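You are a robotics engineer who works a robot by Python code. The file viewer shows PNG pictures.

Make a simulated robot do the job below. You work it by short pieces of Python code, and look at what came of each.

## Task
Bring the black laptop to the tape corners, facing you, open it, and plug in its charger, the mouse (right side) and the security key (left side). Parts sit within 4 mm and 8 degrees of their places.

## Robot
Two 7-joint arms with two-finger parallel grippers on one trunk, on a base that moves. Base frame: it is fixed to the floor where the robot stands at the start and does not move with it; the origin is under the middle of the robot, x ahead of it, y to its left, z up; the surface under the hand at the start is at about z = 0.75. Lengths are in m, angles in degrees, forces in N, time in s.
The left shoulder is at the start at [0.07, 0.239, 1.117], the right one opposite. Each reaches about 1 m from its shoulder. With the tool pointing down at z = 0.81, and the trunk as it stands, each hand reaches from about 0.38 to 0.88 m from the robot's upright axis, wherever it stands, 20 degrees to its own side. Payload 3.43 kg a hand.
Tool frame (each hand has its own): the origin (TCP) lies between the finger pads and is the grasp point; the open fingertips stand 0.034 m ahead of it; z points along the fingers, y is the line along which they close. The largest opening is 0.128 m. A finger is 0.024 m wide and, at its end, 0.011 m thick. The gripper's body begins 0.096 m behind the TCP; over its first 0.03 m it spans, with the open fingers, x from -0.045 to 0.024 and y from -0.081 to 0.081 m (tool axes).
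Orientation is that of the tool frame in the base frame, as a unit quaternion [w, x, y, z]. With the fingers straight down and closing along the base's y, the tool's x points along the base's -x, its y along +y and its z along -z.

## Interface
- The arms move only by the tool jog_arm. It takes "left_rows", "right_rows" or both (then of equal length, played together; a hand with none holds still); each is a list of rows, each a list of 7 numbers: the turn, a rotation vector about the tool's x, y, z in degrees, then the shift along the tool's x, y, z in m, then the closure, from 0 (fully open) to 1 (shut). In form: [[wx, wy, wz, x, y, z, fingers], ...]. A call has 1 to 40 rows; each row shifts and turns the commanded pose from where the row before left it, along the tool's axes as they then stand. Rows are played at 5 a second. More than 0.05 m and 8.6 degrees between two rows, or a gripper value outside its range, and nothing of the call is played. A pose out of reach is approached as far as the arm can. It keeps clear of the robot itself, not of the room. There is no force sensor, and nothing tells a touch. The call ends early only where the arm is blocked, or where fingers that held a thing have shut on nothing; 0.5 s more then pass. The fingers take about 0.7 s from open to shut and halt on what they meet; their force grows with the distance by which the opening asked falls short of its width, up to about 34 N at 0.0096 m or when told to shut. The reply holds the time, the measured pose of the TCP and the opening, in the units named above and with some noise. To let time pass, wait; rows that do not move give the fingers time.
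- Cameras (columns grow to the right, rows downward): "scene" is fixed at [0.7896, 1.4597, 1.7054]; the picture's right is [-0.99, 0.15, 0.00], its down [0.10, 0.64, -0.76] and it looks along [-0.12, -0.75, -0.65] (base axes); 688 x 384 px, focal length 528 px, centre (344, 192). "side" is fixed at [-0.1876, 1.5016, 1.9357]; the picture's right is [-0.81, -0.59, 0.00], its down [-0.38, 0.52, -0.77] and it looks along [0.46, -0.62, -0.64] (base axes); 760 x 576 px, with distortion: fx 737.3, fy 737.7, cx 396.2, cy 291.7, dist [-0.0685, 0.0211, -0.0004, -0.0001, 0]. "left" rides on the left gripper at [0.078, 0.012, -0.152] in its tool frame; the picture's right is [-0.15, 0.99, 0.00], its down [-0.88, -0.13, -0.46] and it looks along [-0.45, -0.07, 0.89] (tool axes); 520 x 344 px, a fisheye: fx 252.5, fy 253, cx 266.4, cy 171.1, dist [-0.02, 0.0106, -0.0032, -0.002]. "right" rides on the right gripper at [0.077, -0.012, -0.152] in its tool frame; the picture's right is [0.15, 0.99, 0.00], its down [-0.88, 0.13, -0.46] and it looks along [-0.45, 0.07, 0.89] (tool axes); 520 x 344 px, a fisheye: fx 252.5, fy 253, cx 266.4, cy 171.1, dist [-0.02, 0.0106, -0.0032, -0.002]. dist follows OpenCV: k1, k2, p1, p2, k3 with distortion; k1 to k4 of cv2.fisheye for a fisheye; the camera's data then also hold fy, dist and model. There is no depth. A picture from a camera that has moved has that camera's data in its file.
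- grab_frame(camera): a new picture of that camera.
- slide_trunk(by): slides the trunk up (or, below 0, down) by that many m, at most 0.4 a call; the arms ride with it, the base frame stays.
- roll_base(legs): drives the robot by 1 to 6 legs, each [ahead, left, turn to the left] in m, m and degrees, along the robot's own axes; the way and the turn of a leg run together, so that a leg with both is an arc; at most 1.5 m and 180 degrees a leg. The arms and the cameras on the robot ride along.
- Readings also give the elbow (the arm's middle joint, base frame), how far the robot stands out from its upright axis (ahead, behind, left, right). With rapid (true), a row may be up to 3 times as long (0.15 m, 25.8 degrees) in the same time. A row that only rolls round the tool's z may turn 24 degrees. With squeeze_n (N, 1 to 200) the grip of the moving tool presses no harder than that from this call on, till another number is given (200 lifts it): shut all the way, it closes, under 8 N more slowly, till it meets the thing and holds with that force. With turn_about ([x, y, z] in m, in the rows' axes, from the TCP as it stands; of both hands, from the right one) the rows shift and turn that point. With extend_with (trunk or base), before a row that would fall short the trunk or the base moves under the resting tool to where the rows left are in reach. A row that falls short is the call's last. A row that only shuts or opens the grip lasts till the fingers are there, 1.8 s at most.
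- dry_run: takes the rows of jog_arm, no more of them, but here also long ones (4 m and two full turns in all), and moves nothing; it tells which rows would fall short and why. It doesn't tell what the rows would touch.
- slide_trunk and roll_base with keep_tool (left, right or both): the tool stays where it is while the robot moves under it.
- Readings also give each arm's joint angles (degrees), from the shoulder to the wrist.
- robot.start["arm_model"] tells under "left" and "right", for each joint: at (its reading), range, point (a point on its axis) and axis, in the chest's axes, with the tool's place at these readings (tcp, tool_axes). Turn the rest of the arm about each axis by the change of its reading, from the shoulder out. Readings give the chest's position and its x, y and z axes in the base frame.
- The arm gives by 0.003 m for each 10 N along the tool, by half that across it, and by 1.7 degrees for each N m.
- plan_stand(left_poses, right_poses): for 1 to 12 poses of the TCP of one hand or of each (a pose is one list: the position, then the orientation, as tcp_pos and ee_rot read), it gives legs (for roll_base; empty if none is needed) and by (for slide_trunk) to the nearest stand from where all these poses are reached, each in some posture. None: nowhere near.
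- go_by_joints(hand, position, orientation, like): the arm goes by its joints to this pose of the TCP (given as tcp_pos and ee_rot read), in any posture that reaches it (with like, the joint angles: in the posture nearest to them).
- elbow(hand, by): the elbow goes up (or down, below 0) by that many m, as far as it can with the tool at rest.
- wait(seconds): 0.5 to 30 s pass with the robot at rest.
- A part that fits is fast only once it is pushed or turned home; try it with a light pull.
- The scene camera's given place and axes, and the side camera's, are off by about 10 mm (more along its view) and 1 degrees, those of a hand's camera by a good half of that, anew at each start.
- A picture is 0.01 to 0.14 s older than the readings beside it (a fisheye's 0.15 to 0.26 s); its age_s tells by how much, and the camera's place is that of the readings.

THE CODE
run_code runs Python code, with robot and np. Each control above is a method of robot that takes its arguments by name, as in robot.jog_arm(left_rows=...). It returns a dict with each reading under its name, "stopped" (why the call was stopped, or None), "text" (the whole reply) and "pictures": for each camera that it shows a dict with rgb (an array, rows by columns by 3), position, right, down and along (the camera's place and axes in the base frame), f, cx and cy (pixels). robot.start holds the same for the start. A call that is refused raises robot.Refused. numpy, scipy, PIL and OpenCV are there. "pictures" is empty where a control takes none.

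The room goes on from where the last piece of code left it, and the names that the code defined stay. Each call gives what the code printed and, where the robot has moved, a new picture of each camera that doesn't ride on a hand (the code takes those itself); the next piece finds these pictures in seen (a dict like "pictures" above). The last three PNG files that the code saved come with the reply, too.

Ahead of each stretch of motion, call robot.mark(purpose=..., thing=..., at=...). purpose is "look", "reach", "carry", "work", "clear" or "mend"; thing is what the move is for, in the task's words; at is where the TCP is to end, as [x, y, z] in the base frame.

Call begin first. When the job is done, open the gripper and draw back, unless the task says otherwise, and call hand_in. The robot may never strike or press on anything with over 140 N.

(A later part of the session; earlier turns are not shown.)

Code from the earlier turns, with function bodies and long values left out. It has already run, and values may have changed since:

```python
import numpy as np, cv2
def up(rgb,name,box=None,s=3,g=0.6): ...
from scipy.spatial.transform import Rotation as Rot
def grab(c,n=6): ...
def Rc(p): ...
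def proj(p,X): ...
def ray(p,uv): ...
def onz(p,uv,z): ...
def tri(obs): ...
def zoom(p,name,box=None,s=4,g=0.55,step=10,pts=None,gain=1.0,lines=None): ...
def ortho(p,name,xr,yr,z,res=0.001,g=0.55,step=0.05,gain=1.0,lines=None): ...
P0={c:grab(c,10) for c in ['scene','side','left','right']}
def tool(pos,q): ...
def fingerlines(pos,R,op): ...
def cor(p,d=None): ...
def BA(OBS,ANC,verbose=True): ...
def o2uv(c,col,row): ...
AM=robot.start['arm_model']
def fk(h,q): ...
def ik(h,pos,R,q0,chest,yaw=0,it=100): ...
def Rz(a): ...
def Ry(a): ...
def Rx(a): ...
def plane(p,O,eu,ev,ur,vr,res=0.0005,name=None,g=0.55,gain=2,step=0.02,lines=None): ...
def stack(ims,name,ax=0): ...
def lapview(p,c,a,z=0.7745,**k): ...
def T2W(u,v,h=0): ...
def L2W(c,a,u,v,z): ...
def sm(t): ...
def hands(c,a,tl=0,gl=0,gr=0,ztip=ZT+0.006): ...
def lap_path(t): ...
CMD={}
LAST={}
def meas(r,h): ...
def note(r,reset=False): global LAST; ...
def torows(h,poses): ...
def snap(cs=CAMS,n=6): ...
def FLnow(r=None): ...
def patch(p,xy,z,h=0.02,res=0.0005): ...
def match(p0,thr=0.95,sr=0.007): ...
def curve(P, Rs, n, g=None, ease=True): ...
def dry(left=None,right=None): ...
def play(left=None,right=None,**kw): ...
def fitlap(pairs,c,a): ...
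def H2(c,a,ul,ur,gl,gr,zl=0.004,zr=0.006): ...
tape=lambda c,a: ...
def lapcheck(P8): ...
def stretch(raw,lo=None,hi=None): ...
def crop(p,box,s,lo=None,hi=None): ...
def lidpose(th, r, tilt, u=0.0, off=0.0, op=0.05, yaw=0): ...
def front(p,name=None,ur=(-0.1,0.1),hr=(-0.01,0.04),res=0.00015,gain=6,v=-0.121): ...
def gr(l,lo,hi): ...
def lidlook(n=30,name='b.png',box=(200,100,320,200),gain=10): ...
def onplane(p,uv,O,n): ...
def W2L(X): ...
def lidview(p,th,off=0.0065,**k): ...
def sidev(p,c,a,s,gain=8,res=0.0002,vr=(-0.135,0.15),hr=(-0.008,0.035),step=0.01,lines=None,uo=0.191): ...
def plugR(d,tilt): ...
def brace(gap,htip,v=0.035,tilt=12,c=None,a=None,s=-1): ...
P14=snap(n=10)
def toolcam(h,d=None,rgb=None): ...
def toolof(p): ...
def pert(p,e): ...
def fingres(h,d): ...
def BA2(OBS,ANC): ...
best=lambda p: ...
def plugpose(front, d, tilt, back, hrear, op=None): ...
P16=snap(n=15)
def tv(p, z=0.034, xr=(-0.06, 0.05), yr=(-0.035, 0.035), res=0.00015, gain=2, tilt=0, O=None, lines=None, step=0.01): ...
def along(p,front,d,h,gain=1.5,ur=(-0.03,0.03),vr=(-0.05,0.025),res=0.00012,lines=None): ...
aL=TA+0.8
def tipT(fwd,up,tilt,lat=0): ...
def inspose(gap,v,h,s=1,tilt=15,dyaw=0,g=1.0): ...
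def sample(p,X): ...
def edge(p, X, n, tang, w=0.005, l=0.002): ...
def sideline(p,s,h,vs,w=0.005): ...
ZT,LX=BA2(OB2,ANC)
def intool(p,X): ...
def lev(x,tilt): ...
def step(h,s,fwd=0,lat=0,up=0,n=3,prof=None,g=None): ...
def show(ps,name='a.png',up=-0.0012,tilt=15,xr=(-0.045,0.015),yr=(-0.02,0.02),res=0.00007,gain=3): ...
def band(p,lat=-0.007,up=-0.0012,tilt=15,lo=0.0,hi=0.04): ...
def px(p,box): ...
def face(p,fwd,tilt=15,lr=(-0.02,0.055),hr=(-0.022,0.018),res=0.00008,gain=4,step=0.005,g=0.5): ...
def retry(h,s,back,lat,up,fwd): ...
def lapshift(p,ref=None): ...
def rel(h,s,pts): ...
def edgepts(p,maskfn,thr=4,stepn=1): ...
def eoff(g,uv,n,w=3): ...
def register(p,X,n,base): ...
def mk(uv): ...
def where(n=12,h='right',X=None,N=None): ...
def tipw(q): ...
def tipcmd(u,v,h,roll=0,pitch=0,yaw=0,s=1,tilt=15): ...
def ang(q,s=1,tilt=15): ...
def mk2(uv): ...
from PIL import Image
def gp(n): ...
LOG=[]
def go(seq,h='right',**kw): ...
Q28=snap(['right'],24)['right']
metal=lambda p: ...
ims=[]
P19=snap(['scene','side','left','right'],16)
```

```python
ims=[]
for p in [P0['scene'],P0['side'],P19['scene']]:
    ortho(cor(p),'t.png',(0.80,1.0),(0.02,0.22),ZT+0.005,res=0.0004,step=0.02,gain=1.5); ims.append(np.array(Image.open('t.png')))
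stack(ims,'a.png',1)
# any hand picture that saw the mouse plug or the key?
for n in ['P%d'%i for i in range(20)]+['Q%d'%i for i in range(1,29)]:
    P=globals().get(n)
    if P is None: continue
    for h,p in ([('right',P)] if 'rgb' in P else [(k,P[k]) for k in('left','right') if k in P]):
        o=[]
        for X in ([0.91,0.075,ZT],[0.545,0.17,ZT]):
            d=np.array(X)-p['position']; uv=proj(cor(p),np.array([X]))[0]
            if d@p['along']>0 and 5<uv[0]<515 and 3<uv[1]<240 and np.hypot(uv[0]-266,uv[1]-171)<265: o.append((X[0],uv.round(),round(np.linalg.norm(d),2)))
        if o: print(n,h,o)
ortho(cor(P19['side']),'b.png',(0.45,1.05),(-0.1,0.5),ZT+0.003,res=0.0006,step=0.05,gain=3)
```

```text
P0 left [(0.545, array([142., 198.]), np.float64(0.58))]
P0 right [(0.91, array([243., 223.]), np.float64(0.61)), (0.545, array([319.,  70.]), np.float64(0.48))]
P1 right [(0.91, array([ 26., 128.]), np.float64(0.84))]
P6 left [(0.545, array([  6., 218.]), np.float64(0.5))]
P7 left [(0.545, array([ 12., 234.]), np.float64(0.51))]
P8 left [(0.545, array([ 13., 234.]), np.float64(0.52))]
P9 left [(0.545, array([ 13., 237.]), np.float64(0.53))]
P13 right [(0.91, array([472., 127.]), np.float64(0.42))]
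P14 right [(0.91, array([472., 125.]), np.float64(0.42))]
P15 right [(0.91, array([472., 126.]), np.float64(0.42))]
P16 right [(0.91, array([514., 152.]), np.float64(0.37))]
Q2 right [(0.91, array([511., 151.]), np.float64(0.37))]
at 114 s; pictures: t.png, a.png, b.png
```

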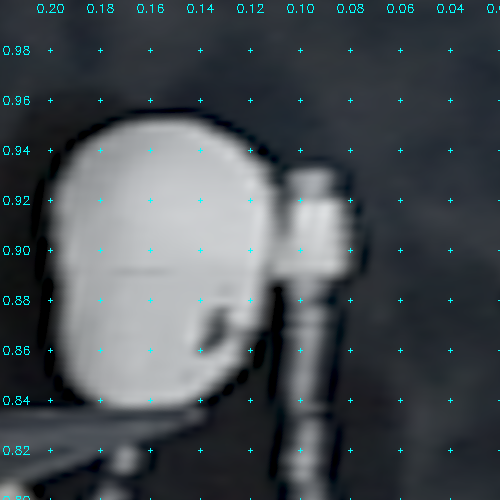

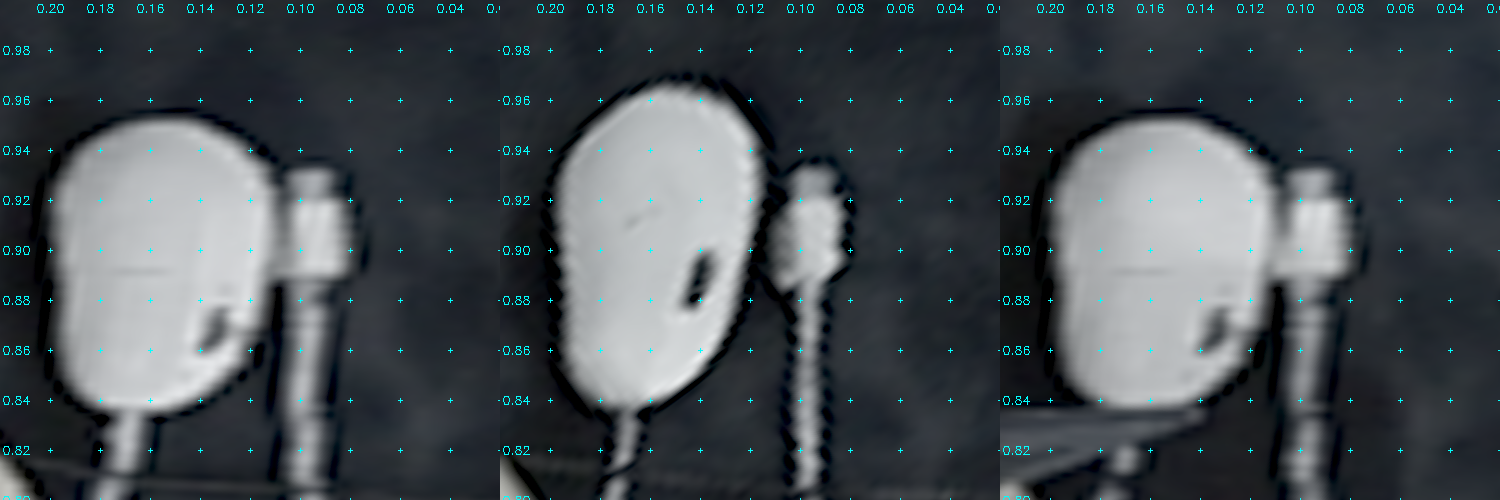

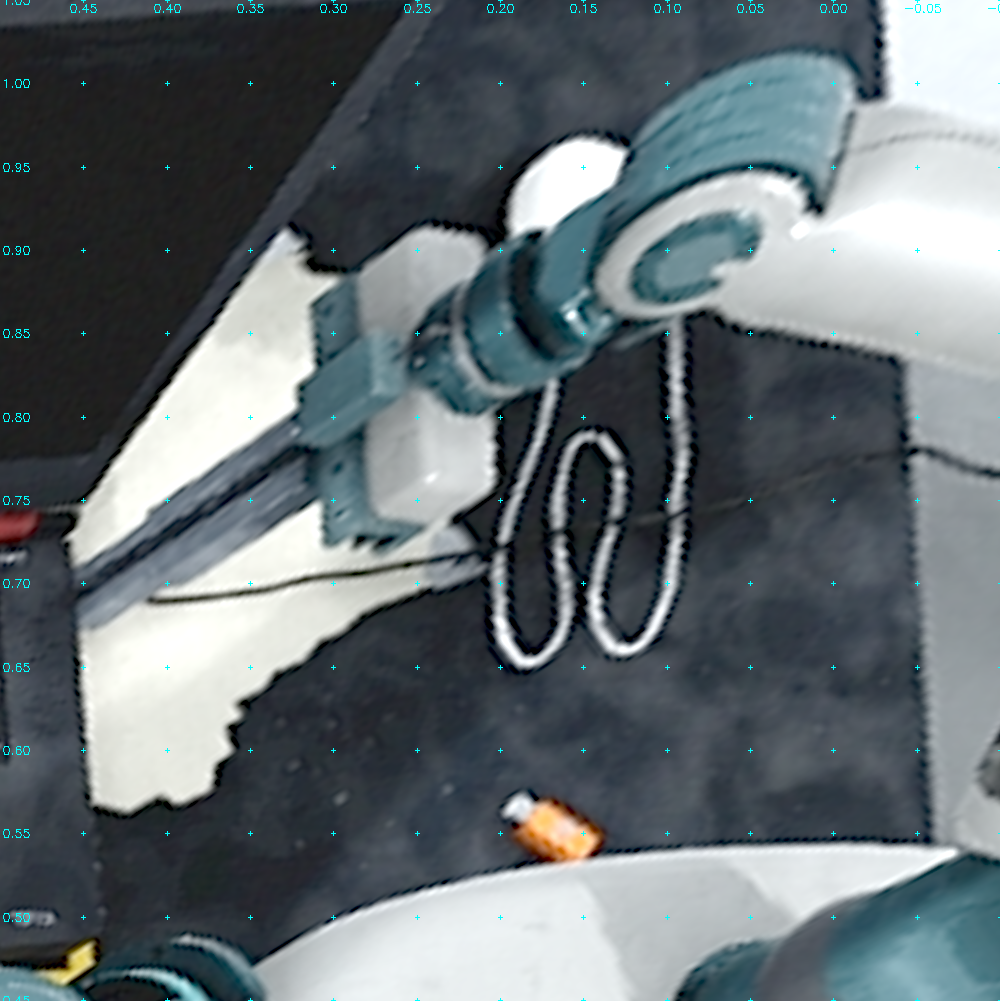

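```python
ims=[]
for p in [P0['right'],P14['right'],P16['right']]:
    ortho(best(p),'t.png',(0.80,1.0),(0.02,0.22),ZT+0.005,res=0.0004,step=0.02,gain=1.5); ims.append(np.array(Image.open('t.png')))
stack(ims,'a.png',1)
mf=np.array([0.921,0.0955]); md=-3
G=plugpose(mf,md,15,0.004,0.002)
ch=np.array(LAST['chest position']); yaw=LAST['robot x, y, heading'][2]
for dz in (0,0.06):
    s=ik('right',G[0]+[0,0,dz],G[1],LAST['right_joint angles'],ch,yaw); print(np.round(s[0]),s[1:3]); print(s[3].round(3))
print(AM['right']['range'],G[0])
print(robot.plan_stand(right_poses=[list(map(float,np.r_[G[0],np.roll(Rot.from_matrix(G[1]).as_quat(),1)]))])['text'])
```

```text
[ 78.  55. -86.  64.  82. -67.  16.] (np.float64(4.041272810440265e-16), np.float64(1.4709814371647408e-14))
[[0.213 0.454 1.122]
 [0.218 0.378 1.121]
 [0.296 0.277 1.106]
 [0.504 0.062 1.067]
 [0.614 0.052 1.049]
 [0.836 0.1   1.015]
 [0.85  0.099 0.962]]
[ 84.  57. -87.  66.  83. -73.  17.] (np.float64(1.9229626863835638e-16), np.float64(1.652558225719697e-14))
[[0.213 0.454 1.122]
 [0.218 0.378 1.121]
 [0.295 0.275 1.114]
 [0.501 0.056 1.094]
 [0.613 0.048 1.087]
 [0.836 0.1   1.075]
 [0.85  0.099 1.022]]
[[-66.0, 170.0], [-23.0, 147.0], [-147.0, 147.0], [2.0, 144.0], [-164.0, 164.0], [-115.0, 115.0], [-172.0, 172.0]] [0.8966 0.0968 0.7868]
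legs: [[0.075, -0.075, 0.0]]
by: 0.0
at 114 s; pictures: scene, side, t.png, a.png
```

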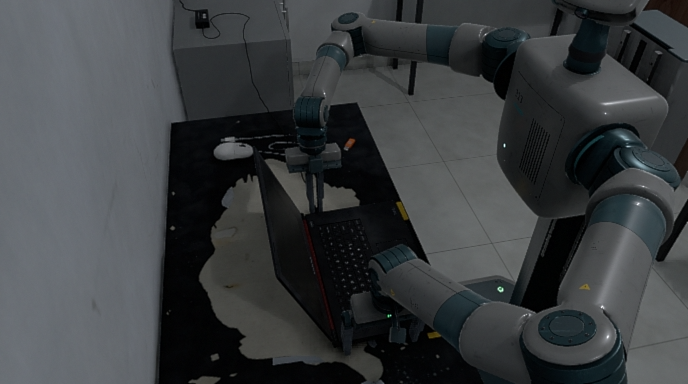

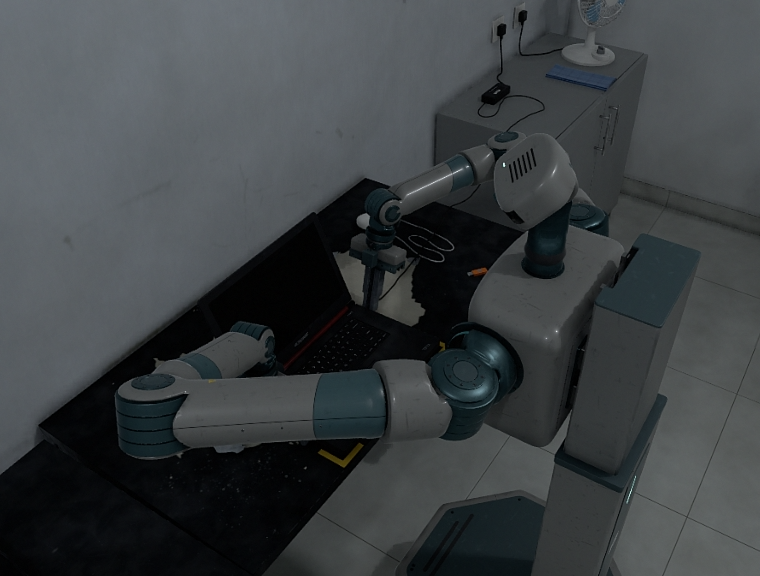

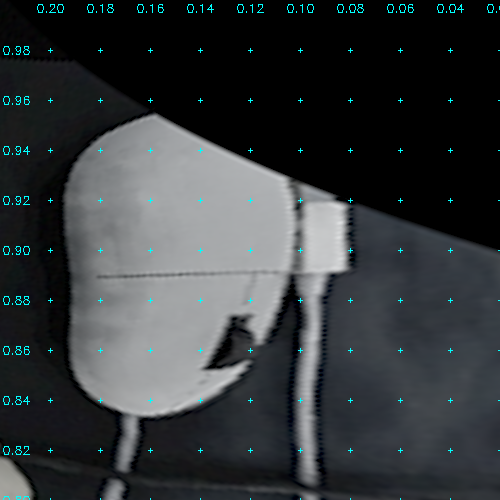

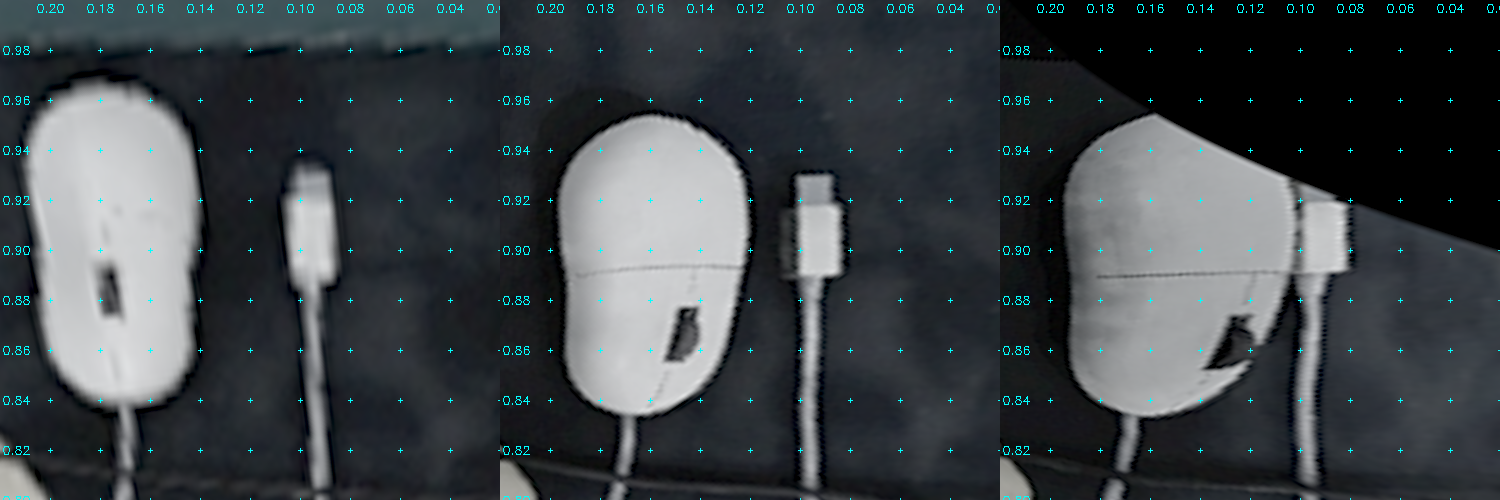

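```python
mf=np.array([0.919,0.096]); md=1.5; TL=10
G=plugpose(mf,md,TL,0.003,0.002); g0=1-0.032/0.128
p0,R0=tipcmd(177.3,89.7,8.2,pitch=-1.7,roll=-1.2)
pre=G[0]-G[1][:,2]*0.035
rel_=[(p0,R0,1.0),(p0,R0,g0)]
path=curve([p0,p0+[0.0,-0.02,0.12],pre+[-0.06,0.0,0.13],pre],[R0,G[1]],17,g=(g0,g0))
dry(right=rel_+path)
for q_ in path: print(np.round(q_[0]+q_[1]@[0,0,0.034]-[0,0,ZT],3),end=' ')
```

```text
right_rows 19 max deg 7.21 max m 0.0449
every row is in reach
[0.688 0.452 0.018] [0.69  0.446 0.031] [0.694 0.436 0.046] [0.701 0.419 0.063] [0.711 0.395 0.079] [0.725 0.364 0.094] [0.742 0.328 0.106] [0.761 0.289 0.115] [0.782 0.248 0.119] [0.804 0.21  0.118] [0.825 0.175 0.113] [0.844 0.146 0.104] [0.86  0.124 0.091] [0.874 0.109 0.077] [0.885 0.1   0.062] [0.893 0.096 0.049] [0.898 0.095 0.039]
at 114 s; pictures: scene, side
```

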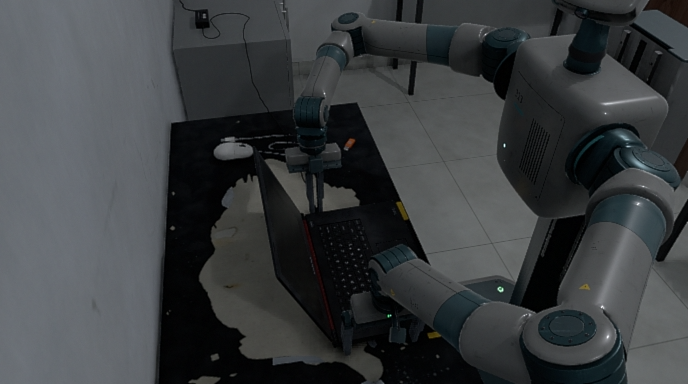

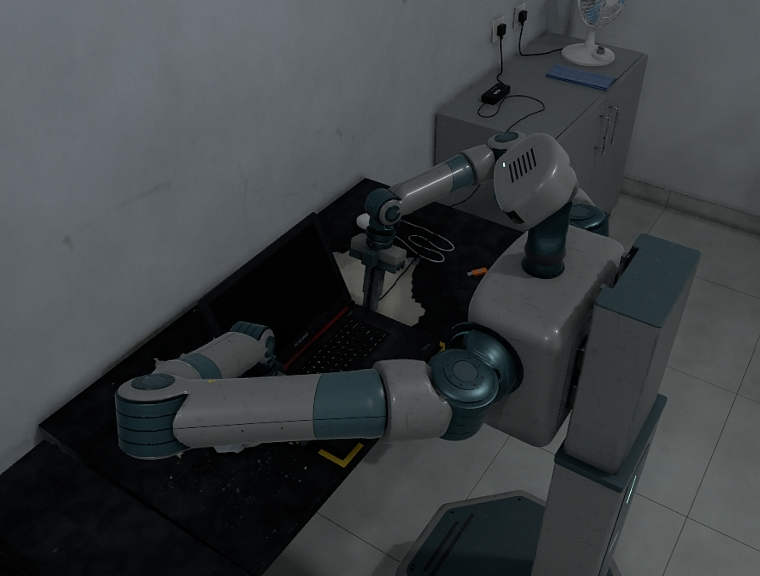

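```python
robot.mark(purpose='clear',thing='charger plug',at=[float(x) for x in p0])
r=play(right=rel_)
Q29=snap(['right'],16)['right']
robot.mark(purpose='reach',thing='mouse plug',at=[float(x) for x in G[0]])
r=play(right=path)
P20=snap(['scene','side','left','right'],16)
zoom(Q29,'a.png',(225,100,325,200),s=8,gain=3,g=0.5)
zoom(P20['right'],'b.png',(160,40,380,220),s=6,gain=1.2,g=0.7,step=20)
stack([along(cor(P20['right']),mf,md,h,gain=1.0) for h in (0.008,)],'c.png',1)
```

```text
left [0.6051 0.8631 0.7907] err mm [-0.3  2.5  0.8] deg [0.21 0.12 0.71] open 0.1281 [ 103.   48. -124.  124.   85.  -58.  -15.]
right [0.6857 0.4443 0.7889] err mm [-1.2 -2.  -1.3] deg [-0.26 -0.02  0.08] open 0.0322 [ 80.  50. -93. 114.  84. -71. -26.]
t 114.9 stopped None base [0.1308, 0.6127, 3.6] chest [0.1365, 0.6155, 1.1218]
left [0.6053 0.863  0.7908] err mm [-0.1  2.4  0.9] deg [0.29 0.06 1.04] open 0.1281 [ 103.   48. -124.  124.   85.  -58.  -15.]
right [0.8943 0.0949 0.8196] err mm [ 2.1 -0.4 -1.3] deg [-0.03 -0.21  0.22] open 0.0322 [ 84.  54. -91.  60.  88. -73.   8.]
t 119.0 stopped None base [0.1309, 0.6127, 3.6] chest [0.1365, 0.6131, 1.1209]
at 119 s; pictures: scene, side, a.png, b.png, c.png
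```

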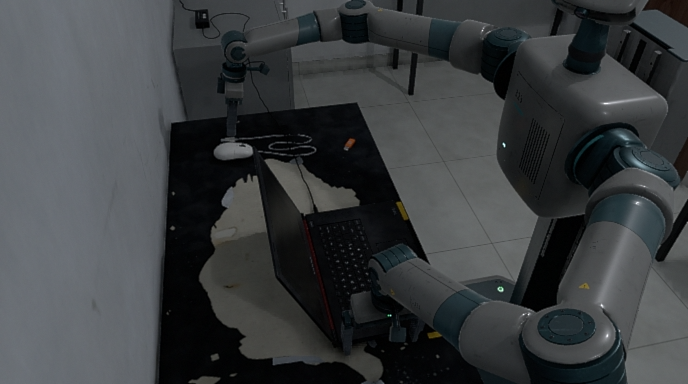

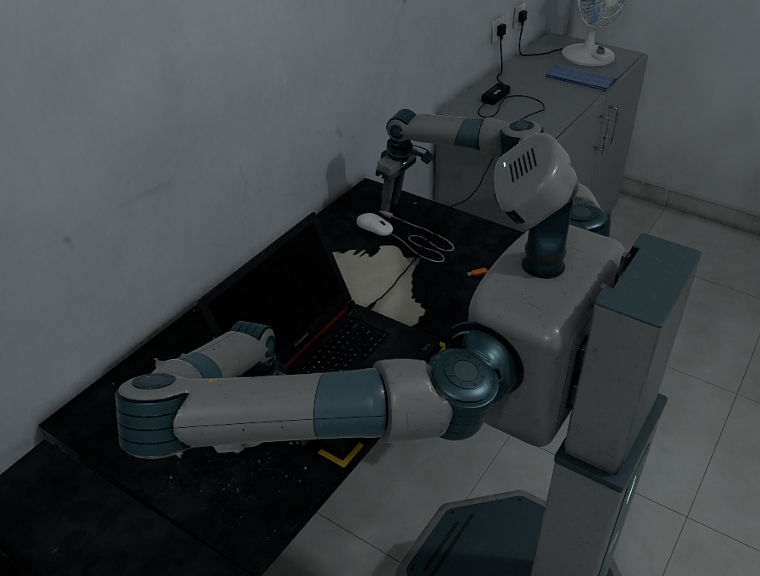

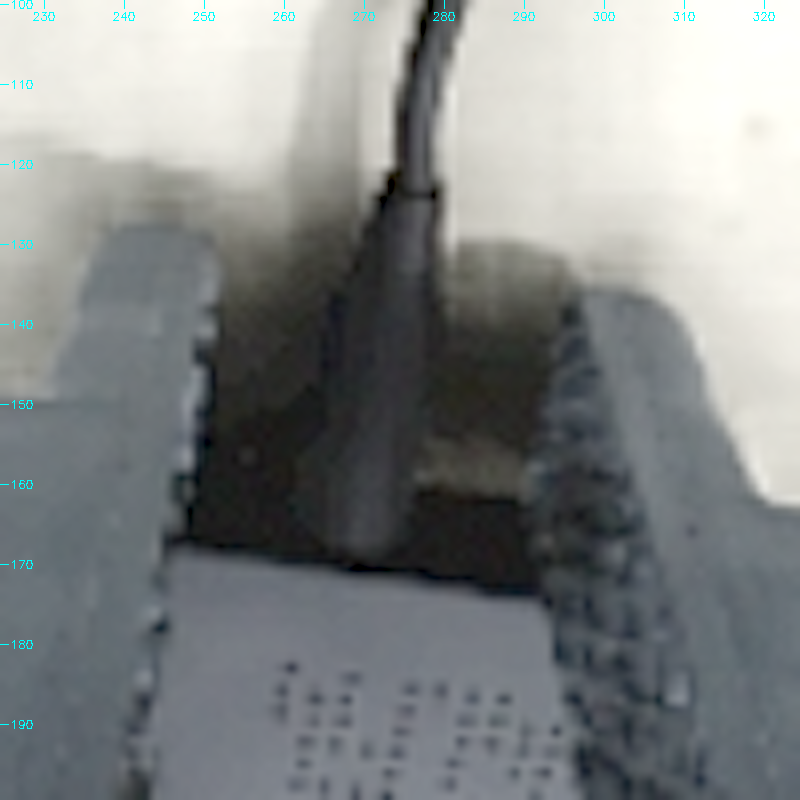

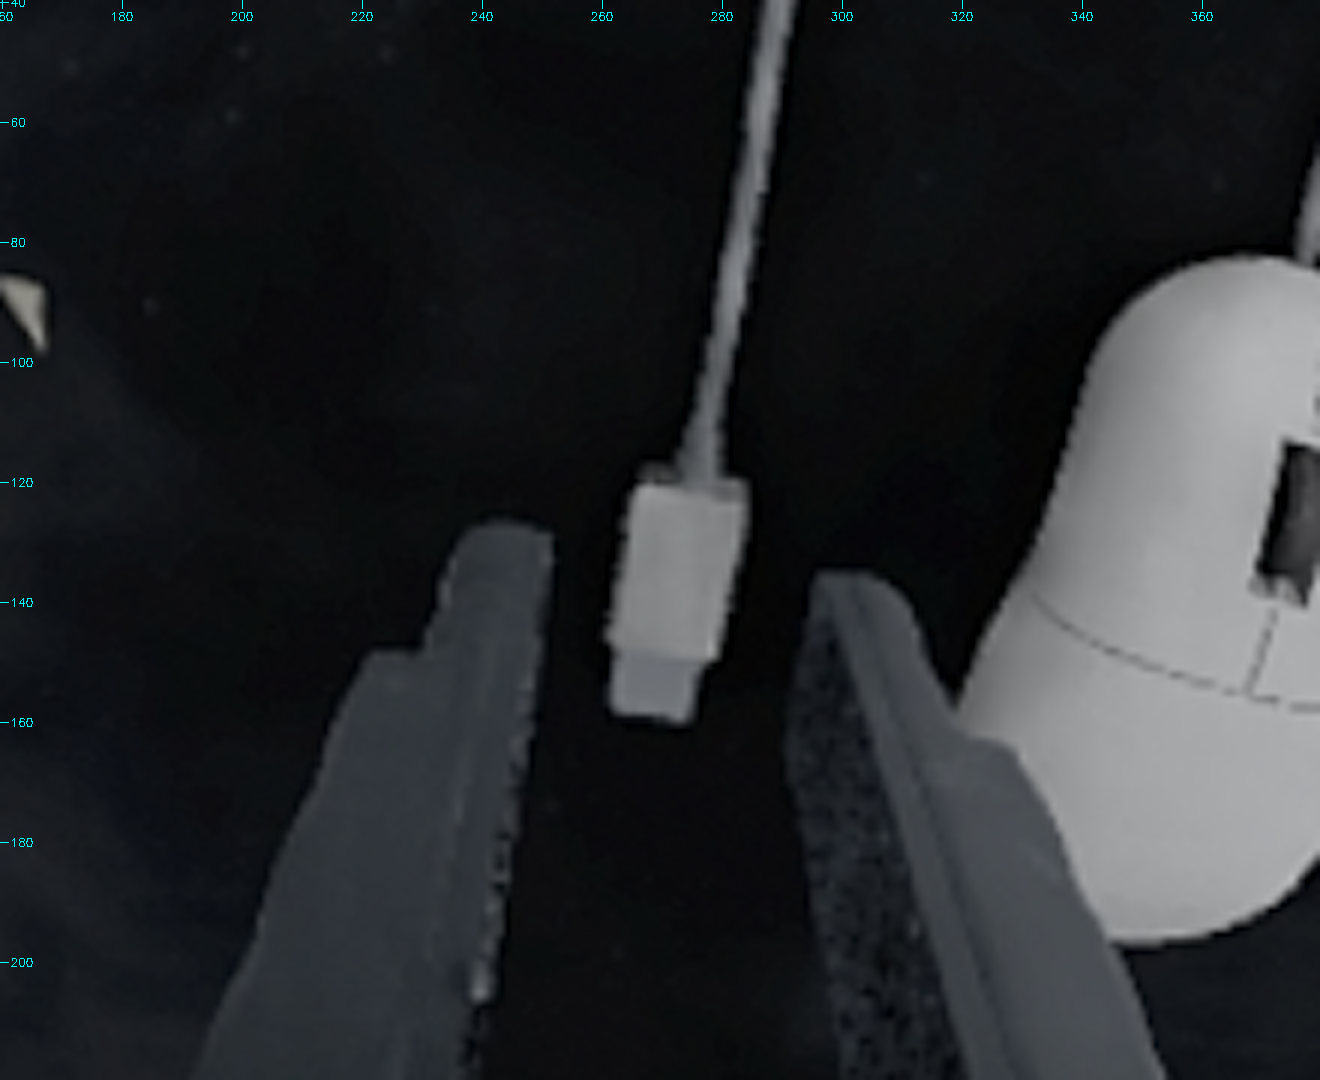

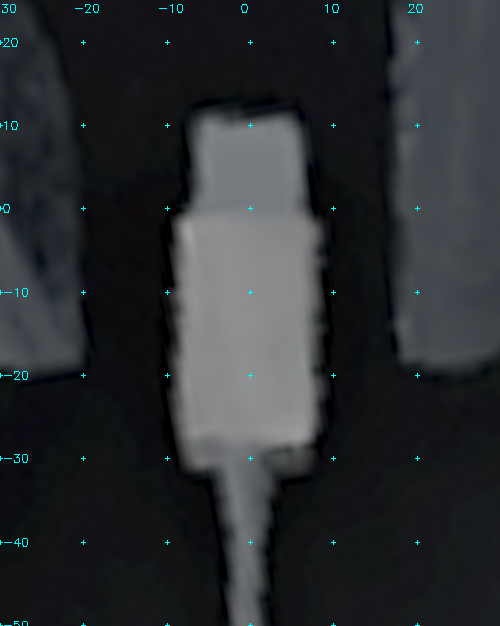

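```python
mf=np.array([0.9187,0.0963]); md=1.8
G=plugpose(mf,md,TL,0.003,0.002)
Gc=(G[0]+[-0.0015,0.0002,0.0006],G[1])
r=play(right=curve([CMD['right'][0],Gc[0]],[CMD['right'][1],Gc[1]],4,g=(g0,1-0.028/0.128)))
M1=snap(['right'],24)['right']
t,R=toolof(M1); print('rear corner h',(t+R@[0.012,0,0.034])[2]-ZT)
raw=plane(cor(P20['right']),np.r_[mf,ZT+0.008],-Rz(md)[:,1],Rz(md)[:,0],(-0.02,0.02),(-0.04,0.02),res=0.0001)[0]
raw2=plane(cor(M1),np.r_[mf,ZT+0.008],-Rz(md)[:,1],Rz(md)[:,0],(-0.02,0.02),(-0.04,0.02),res=0.0001)[0]
stack([np.clip((x-90)*3,0,255).astype(np.uint8) for x in (raw,raw2)],'a.png',1)
show([M1],'b.png',up=0.002,tilt=TL,xr=(-0.025,0.04),gain=1)
zoom(M1,'c.png',(225,100,325,200),s=8,gain=1.3,g=0.6)
```

```text
left [0.6053 0.863  0.7908] err mm [-0.1  2.4  0.9] deg [0.29 0.06 1.04] open 0.1281 [ 103.   48. -124.  124.   85.  -58.  -15.]
right [0.8978 0.0944 0.7855] err mm [ 1.3 -1.4 -1.6] deg [ 0.08 -0.21 -0.07] open 0.029 [ 81.  52. -90.  57.  88. -71.   7.]
t 120.1 stopped None base [0.1309, 0.6127, 3.6] chest [0.1366, 0.6131, 1.1209]
rear corner h 0.0031707591555785175
at 120 s; pictures: scene, side, a.png, b.png, c.png
```

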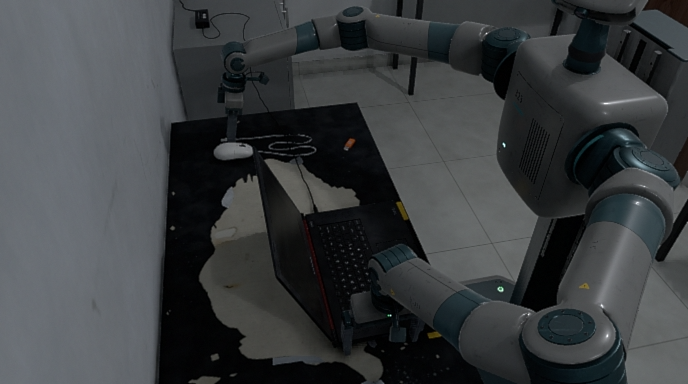

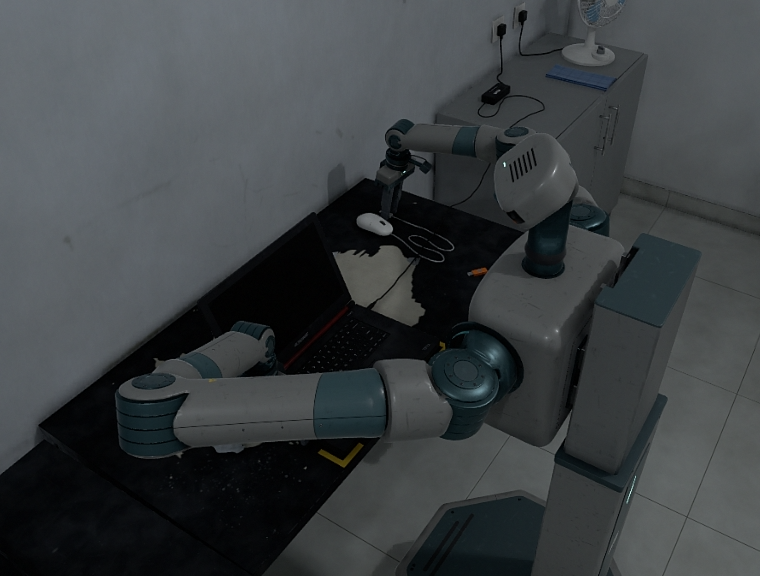

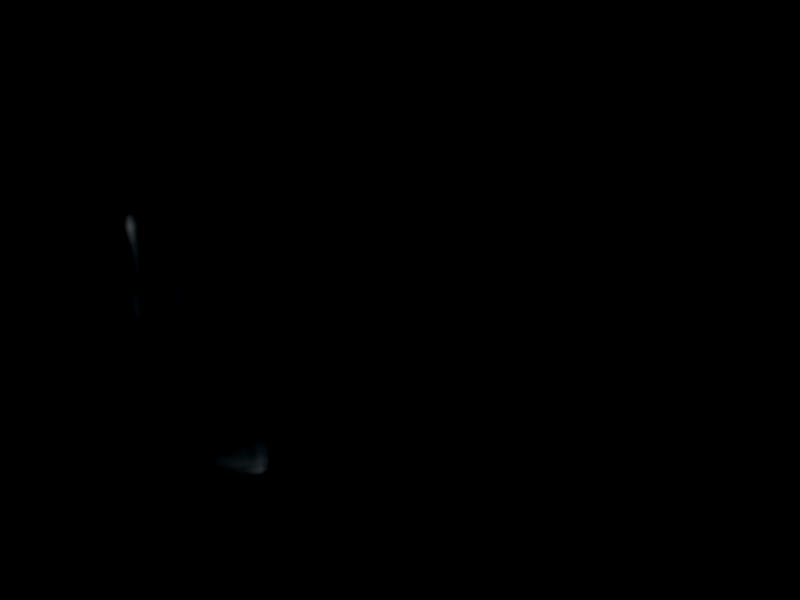

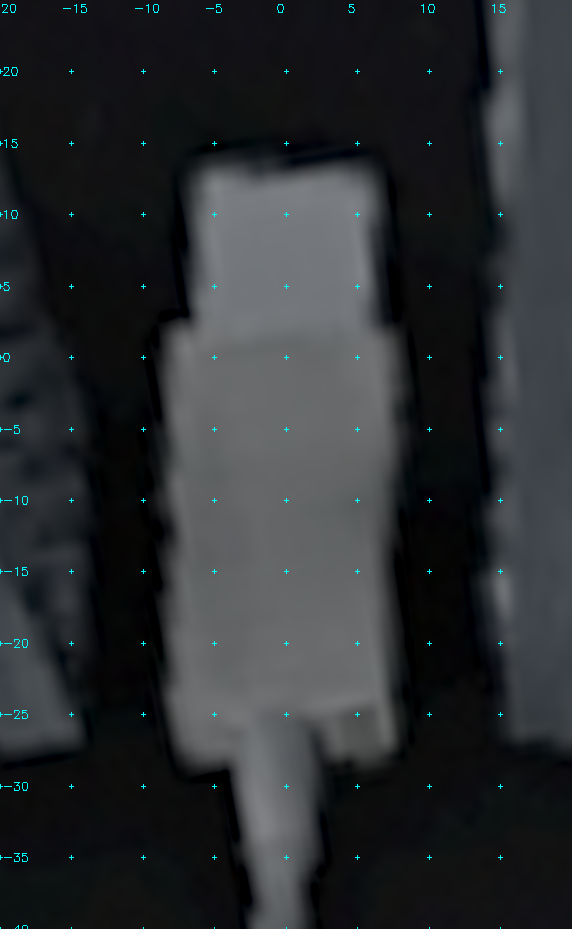

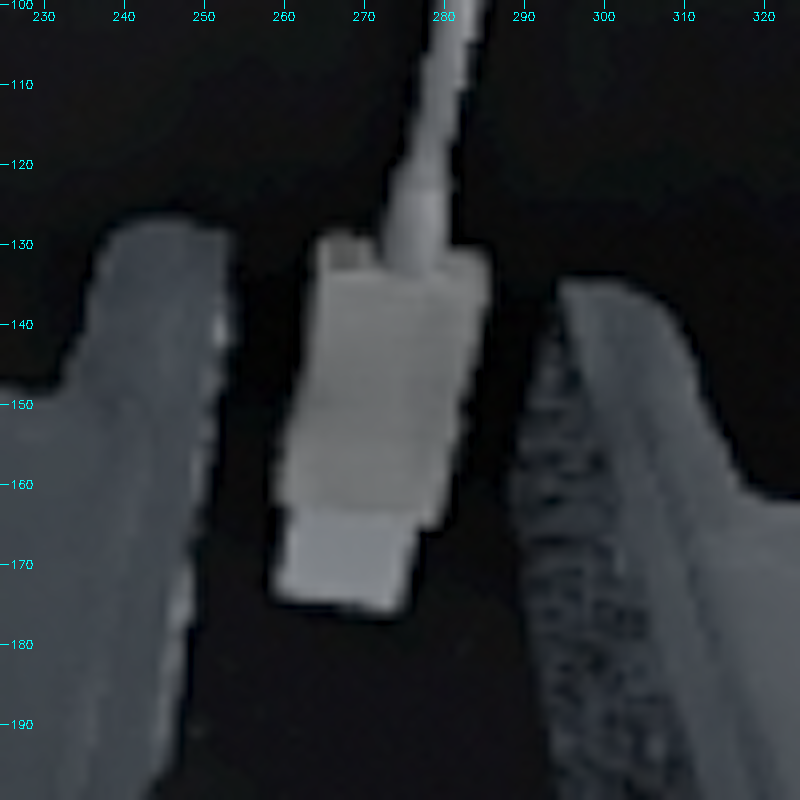

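```python
p,R=CMD['right']; p=p+[-0.0025,0.0008,-0.0003]
r=play(right=[(p,R,1-0.022/0.128),(p,R,1.0)])
M2=snap(['right'],24)['right']
t,R=toolof(M2); print('rear corner h',(t+R@[0.012,0,0.034])[2]-ZT, 'tilt',np.degrees(np.arcsin(-R[2,0])),'roll',np.degrees(np.arcsin(R[2,1])))
show([M1,M2],'b.png',up=0.002,tilt=TL,xr=(-0.025,0.04),gain=2)
```

```text
left [0.6052 0.863  0.7908] err mm [-0.2  2.4  0.9] deg [0.29 0.06 1.04] open 0.1281 [ 103.   48. -124.  124.   85.  -58.  -15.]
right [0.8951 0.0959 0.786 ] err mm [ 1.1 -0.7 -0.8] deg [-0.07 -0.1   0.38] open 0.0147 [ 81.  53. -90.  58.  88. -70.   7.]
t 120.9 stopped None base [0.1309, 0.6127, 3.6] chest [0.1365, 0.6132, 1.1209]
rear corner h 0.0022511850967006364 tilt 10.032595100352552 roll -0.05193721375640452
at 121 s; pictures: scene, side, b.png
```

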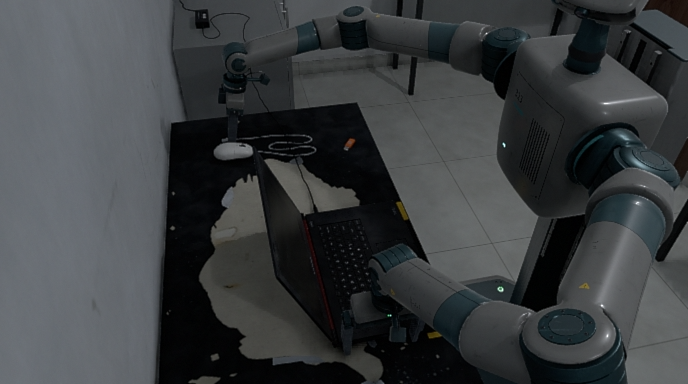

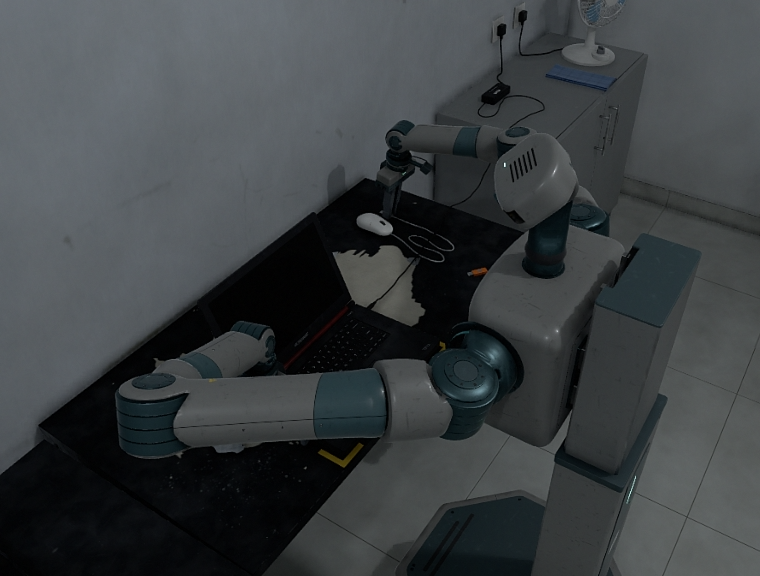

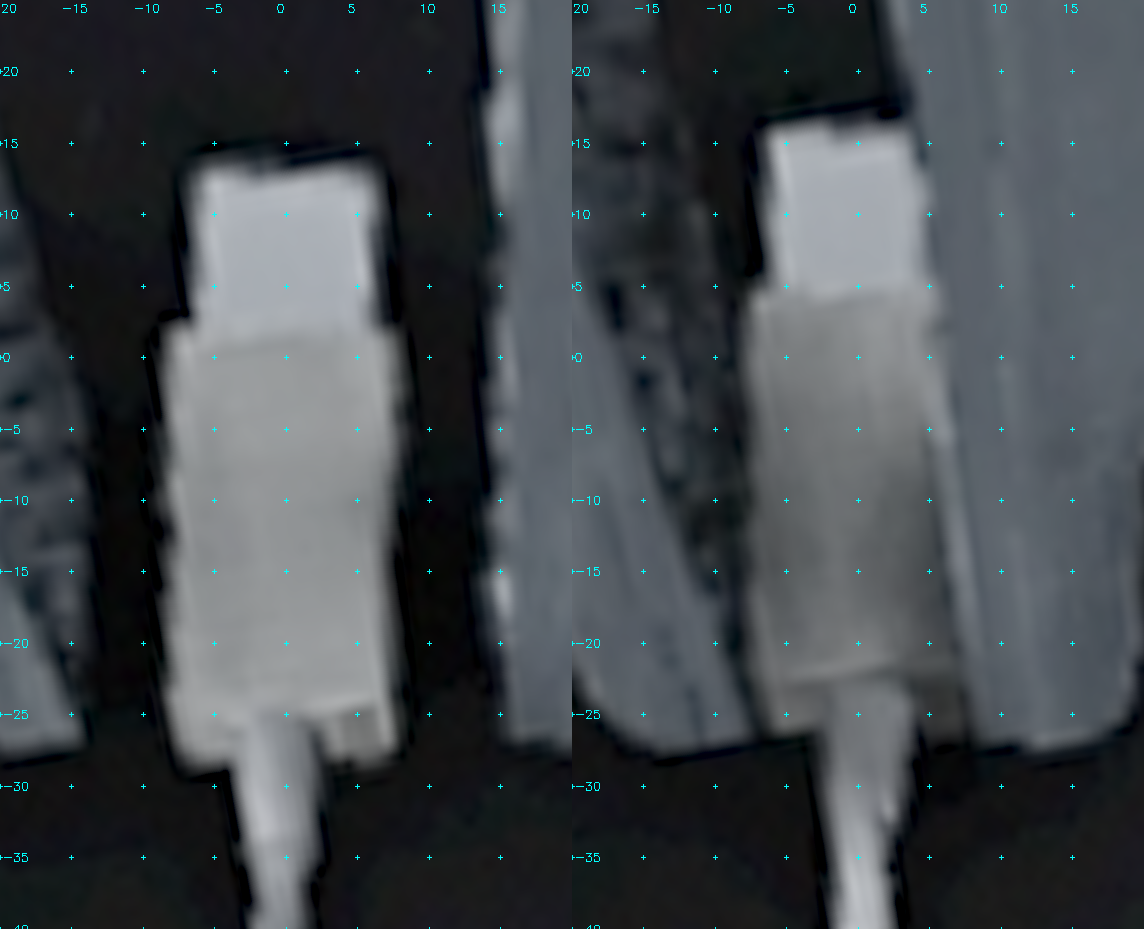

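```python
TIP=tipT(0.0177,-0.0025,TL,-0.0001)
tc=lambda u,v,h,**k: tipcmd(u,v,h,tilt=TL,**k)
p0,R0=CMD['right']; E=tc(192.5,-7.2,7.2)
path=curve([p0,p0+[-0.03,0,0.09],[0.66,0.16,0.87],E[0]+Rz(aL+90)@[-0.07,0,0.005],E[0]],[R0,E[1]],22)
dry(right=path)
for q_ in path: print(np.round(q_[0]+q_[1]@TIP-[0,0,ZT],3),end=' ')
```

```text
right_rows 22 max deg 5.54 max m 0.0362
every row is in reach
[0.927 0.099 0.011] [0.921 0.101 0.02 ] [0.913 0.105 0.029] [0.901 0.111 0.039] [0.885 0.118 0.048] [0.865 0.129 0.056] [0.841 0.143 0.061] [0.815 0.16  0.065] [0.786 0.181 0.065] [0.758 0.205 0.064] [0.729 0.232 0.06 ] [0.702 0.26  0.054] [0.678 0.29  0.047] [0.657 0.319 0.04 ] [0.638 0.348 0.033] [0.624 0.374 0.026] [0.612 0.397 0.02 ] [0.604 0.417 0.015] [0.598 0.433 0.011] [0.593 0.445 0.009] [0.591 0.454 0.008] [0.589 0.46  0.007]
at 121 s; pictures: scene, side
```

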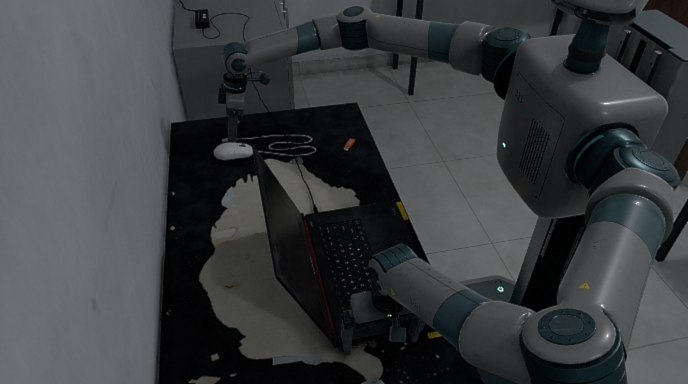

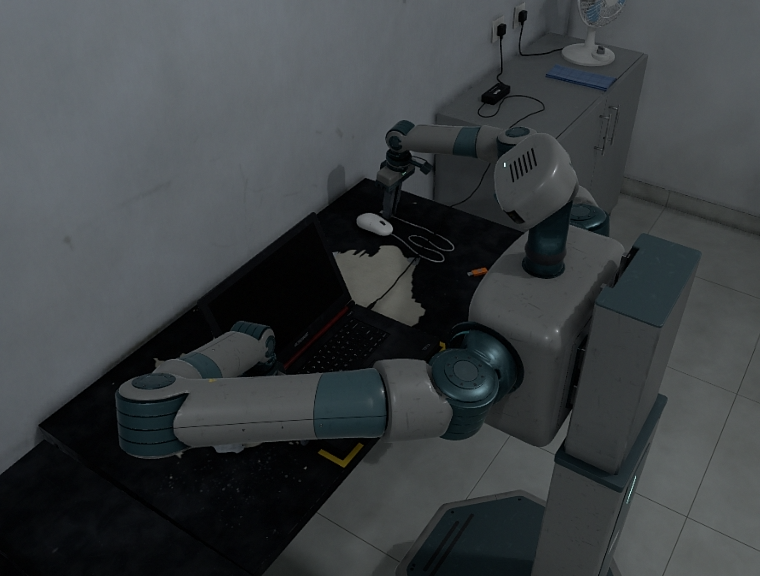

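```python
E=tc(196.5,-7.2,7.4)
path=curve([p0,p0+[-0.03,-0.01,0.10],[0.66,0.15,0.87],E[0]+Rz(aL+90)@[-0.07,0,0.005],E[0]],[R0,E[1]],21)
robot.mark(purpose='carry',thing='mouse plug',at=[float(x) for x in E[0]])
r=play(right=path)
P21=snap(['scene','side','left'],8); M3=where(24); ang(M3,tilt=TL)
zoom(M3,'a.png',(225,110,325,210),s=9,gain=2,g=0.55)
show([M2,M3],'b.png',up=0.002,tilt=TL,xr=(-0.04,0.04),gain=2)
ortho(cor(P21['side']),'c.png',(0.45,1.05),(-0.1,0.5),ZT+0.003,res=0.0006,step=0.05,gain=3)
```

```text
left [0.6052 0.8631 0.7906] err mm [-0.2  2.5  0.7] deg [0.21 0.13 0.87] open 0.1281 [ 103.   48. -124.  124.   85.  -58.  -15.]
right [0.59   0.4204 0.7906] err mm [-1.9 -0.   0.4] deg [-0.09 -0.03  0.09] open 0.0147 [ 80.  56. -95. 131.  79. -74. -15.]
t 125.5 stopped None base [0.1309, 0.6127, 3.6] chest [0.1368, 0.6136, 1.1204]
tip u,v,h [201.84  -8.43   7.38] cmd [196.5  -7.2   7.4] res 0.23 486
roll,pitch(down),yaw [-0.34  1.73 -1.44]
at 125 s; pictures: scene, side, a.png, b.png, c.png
```

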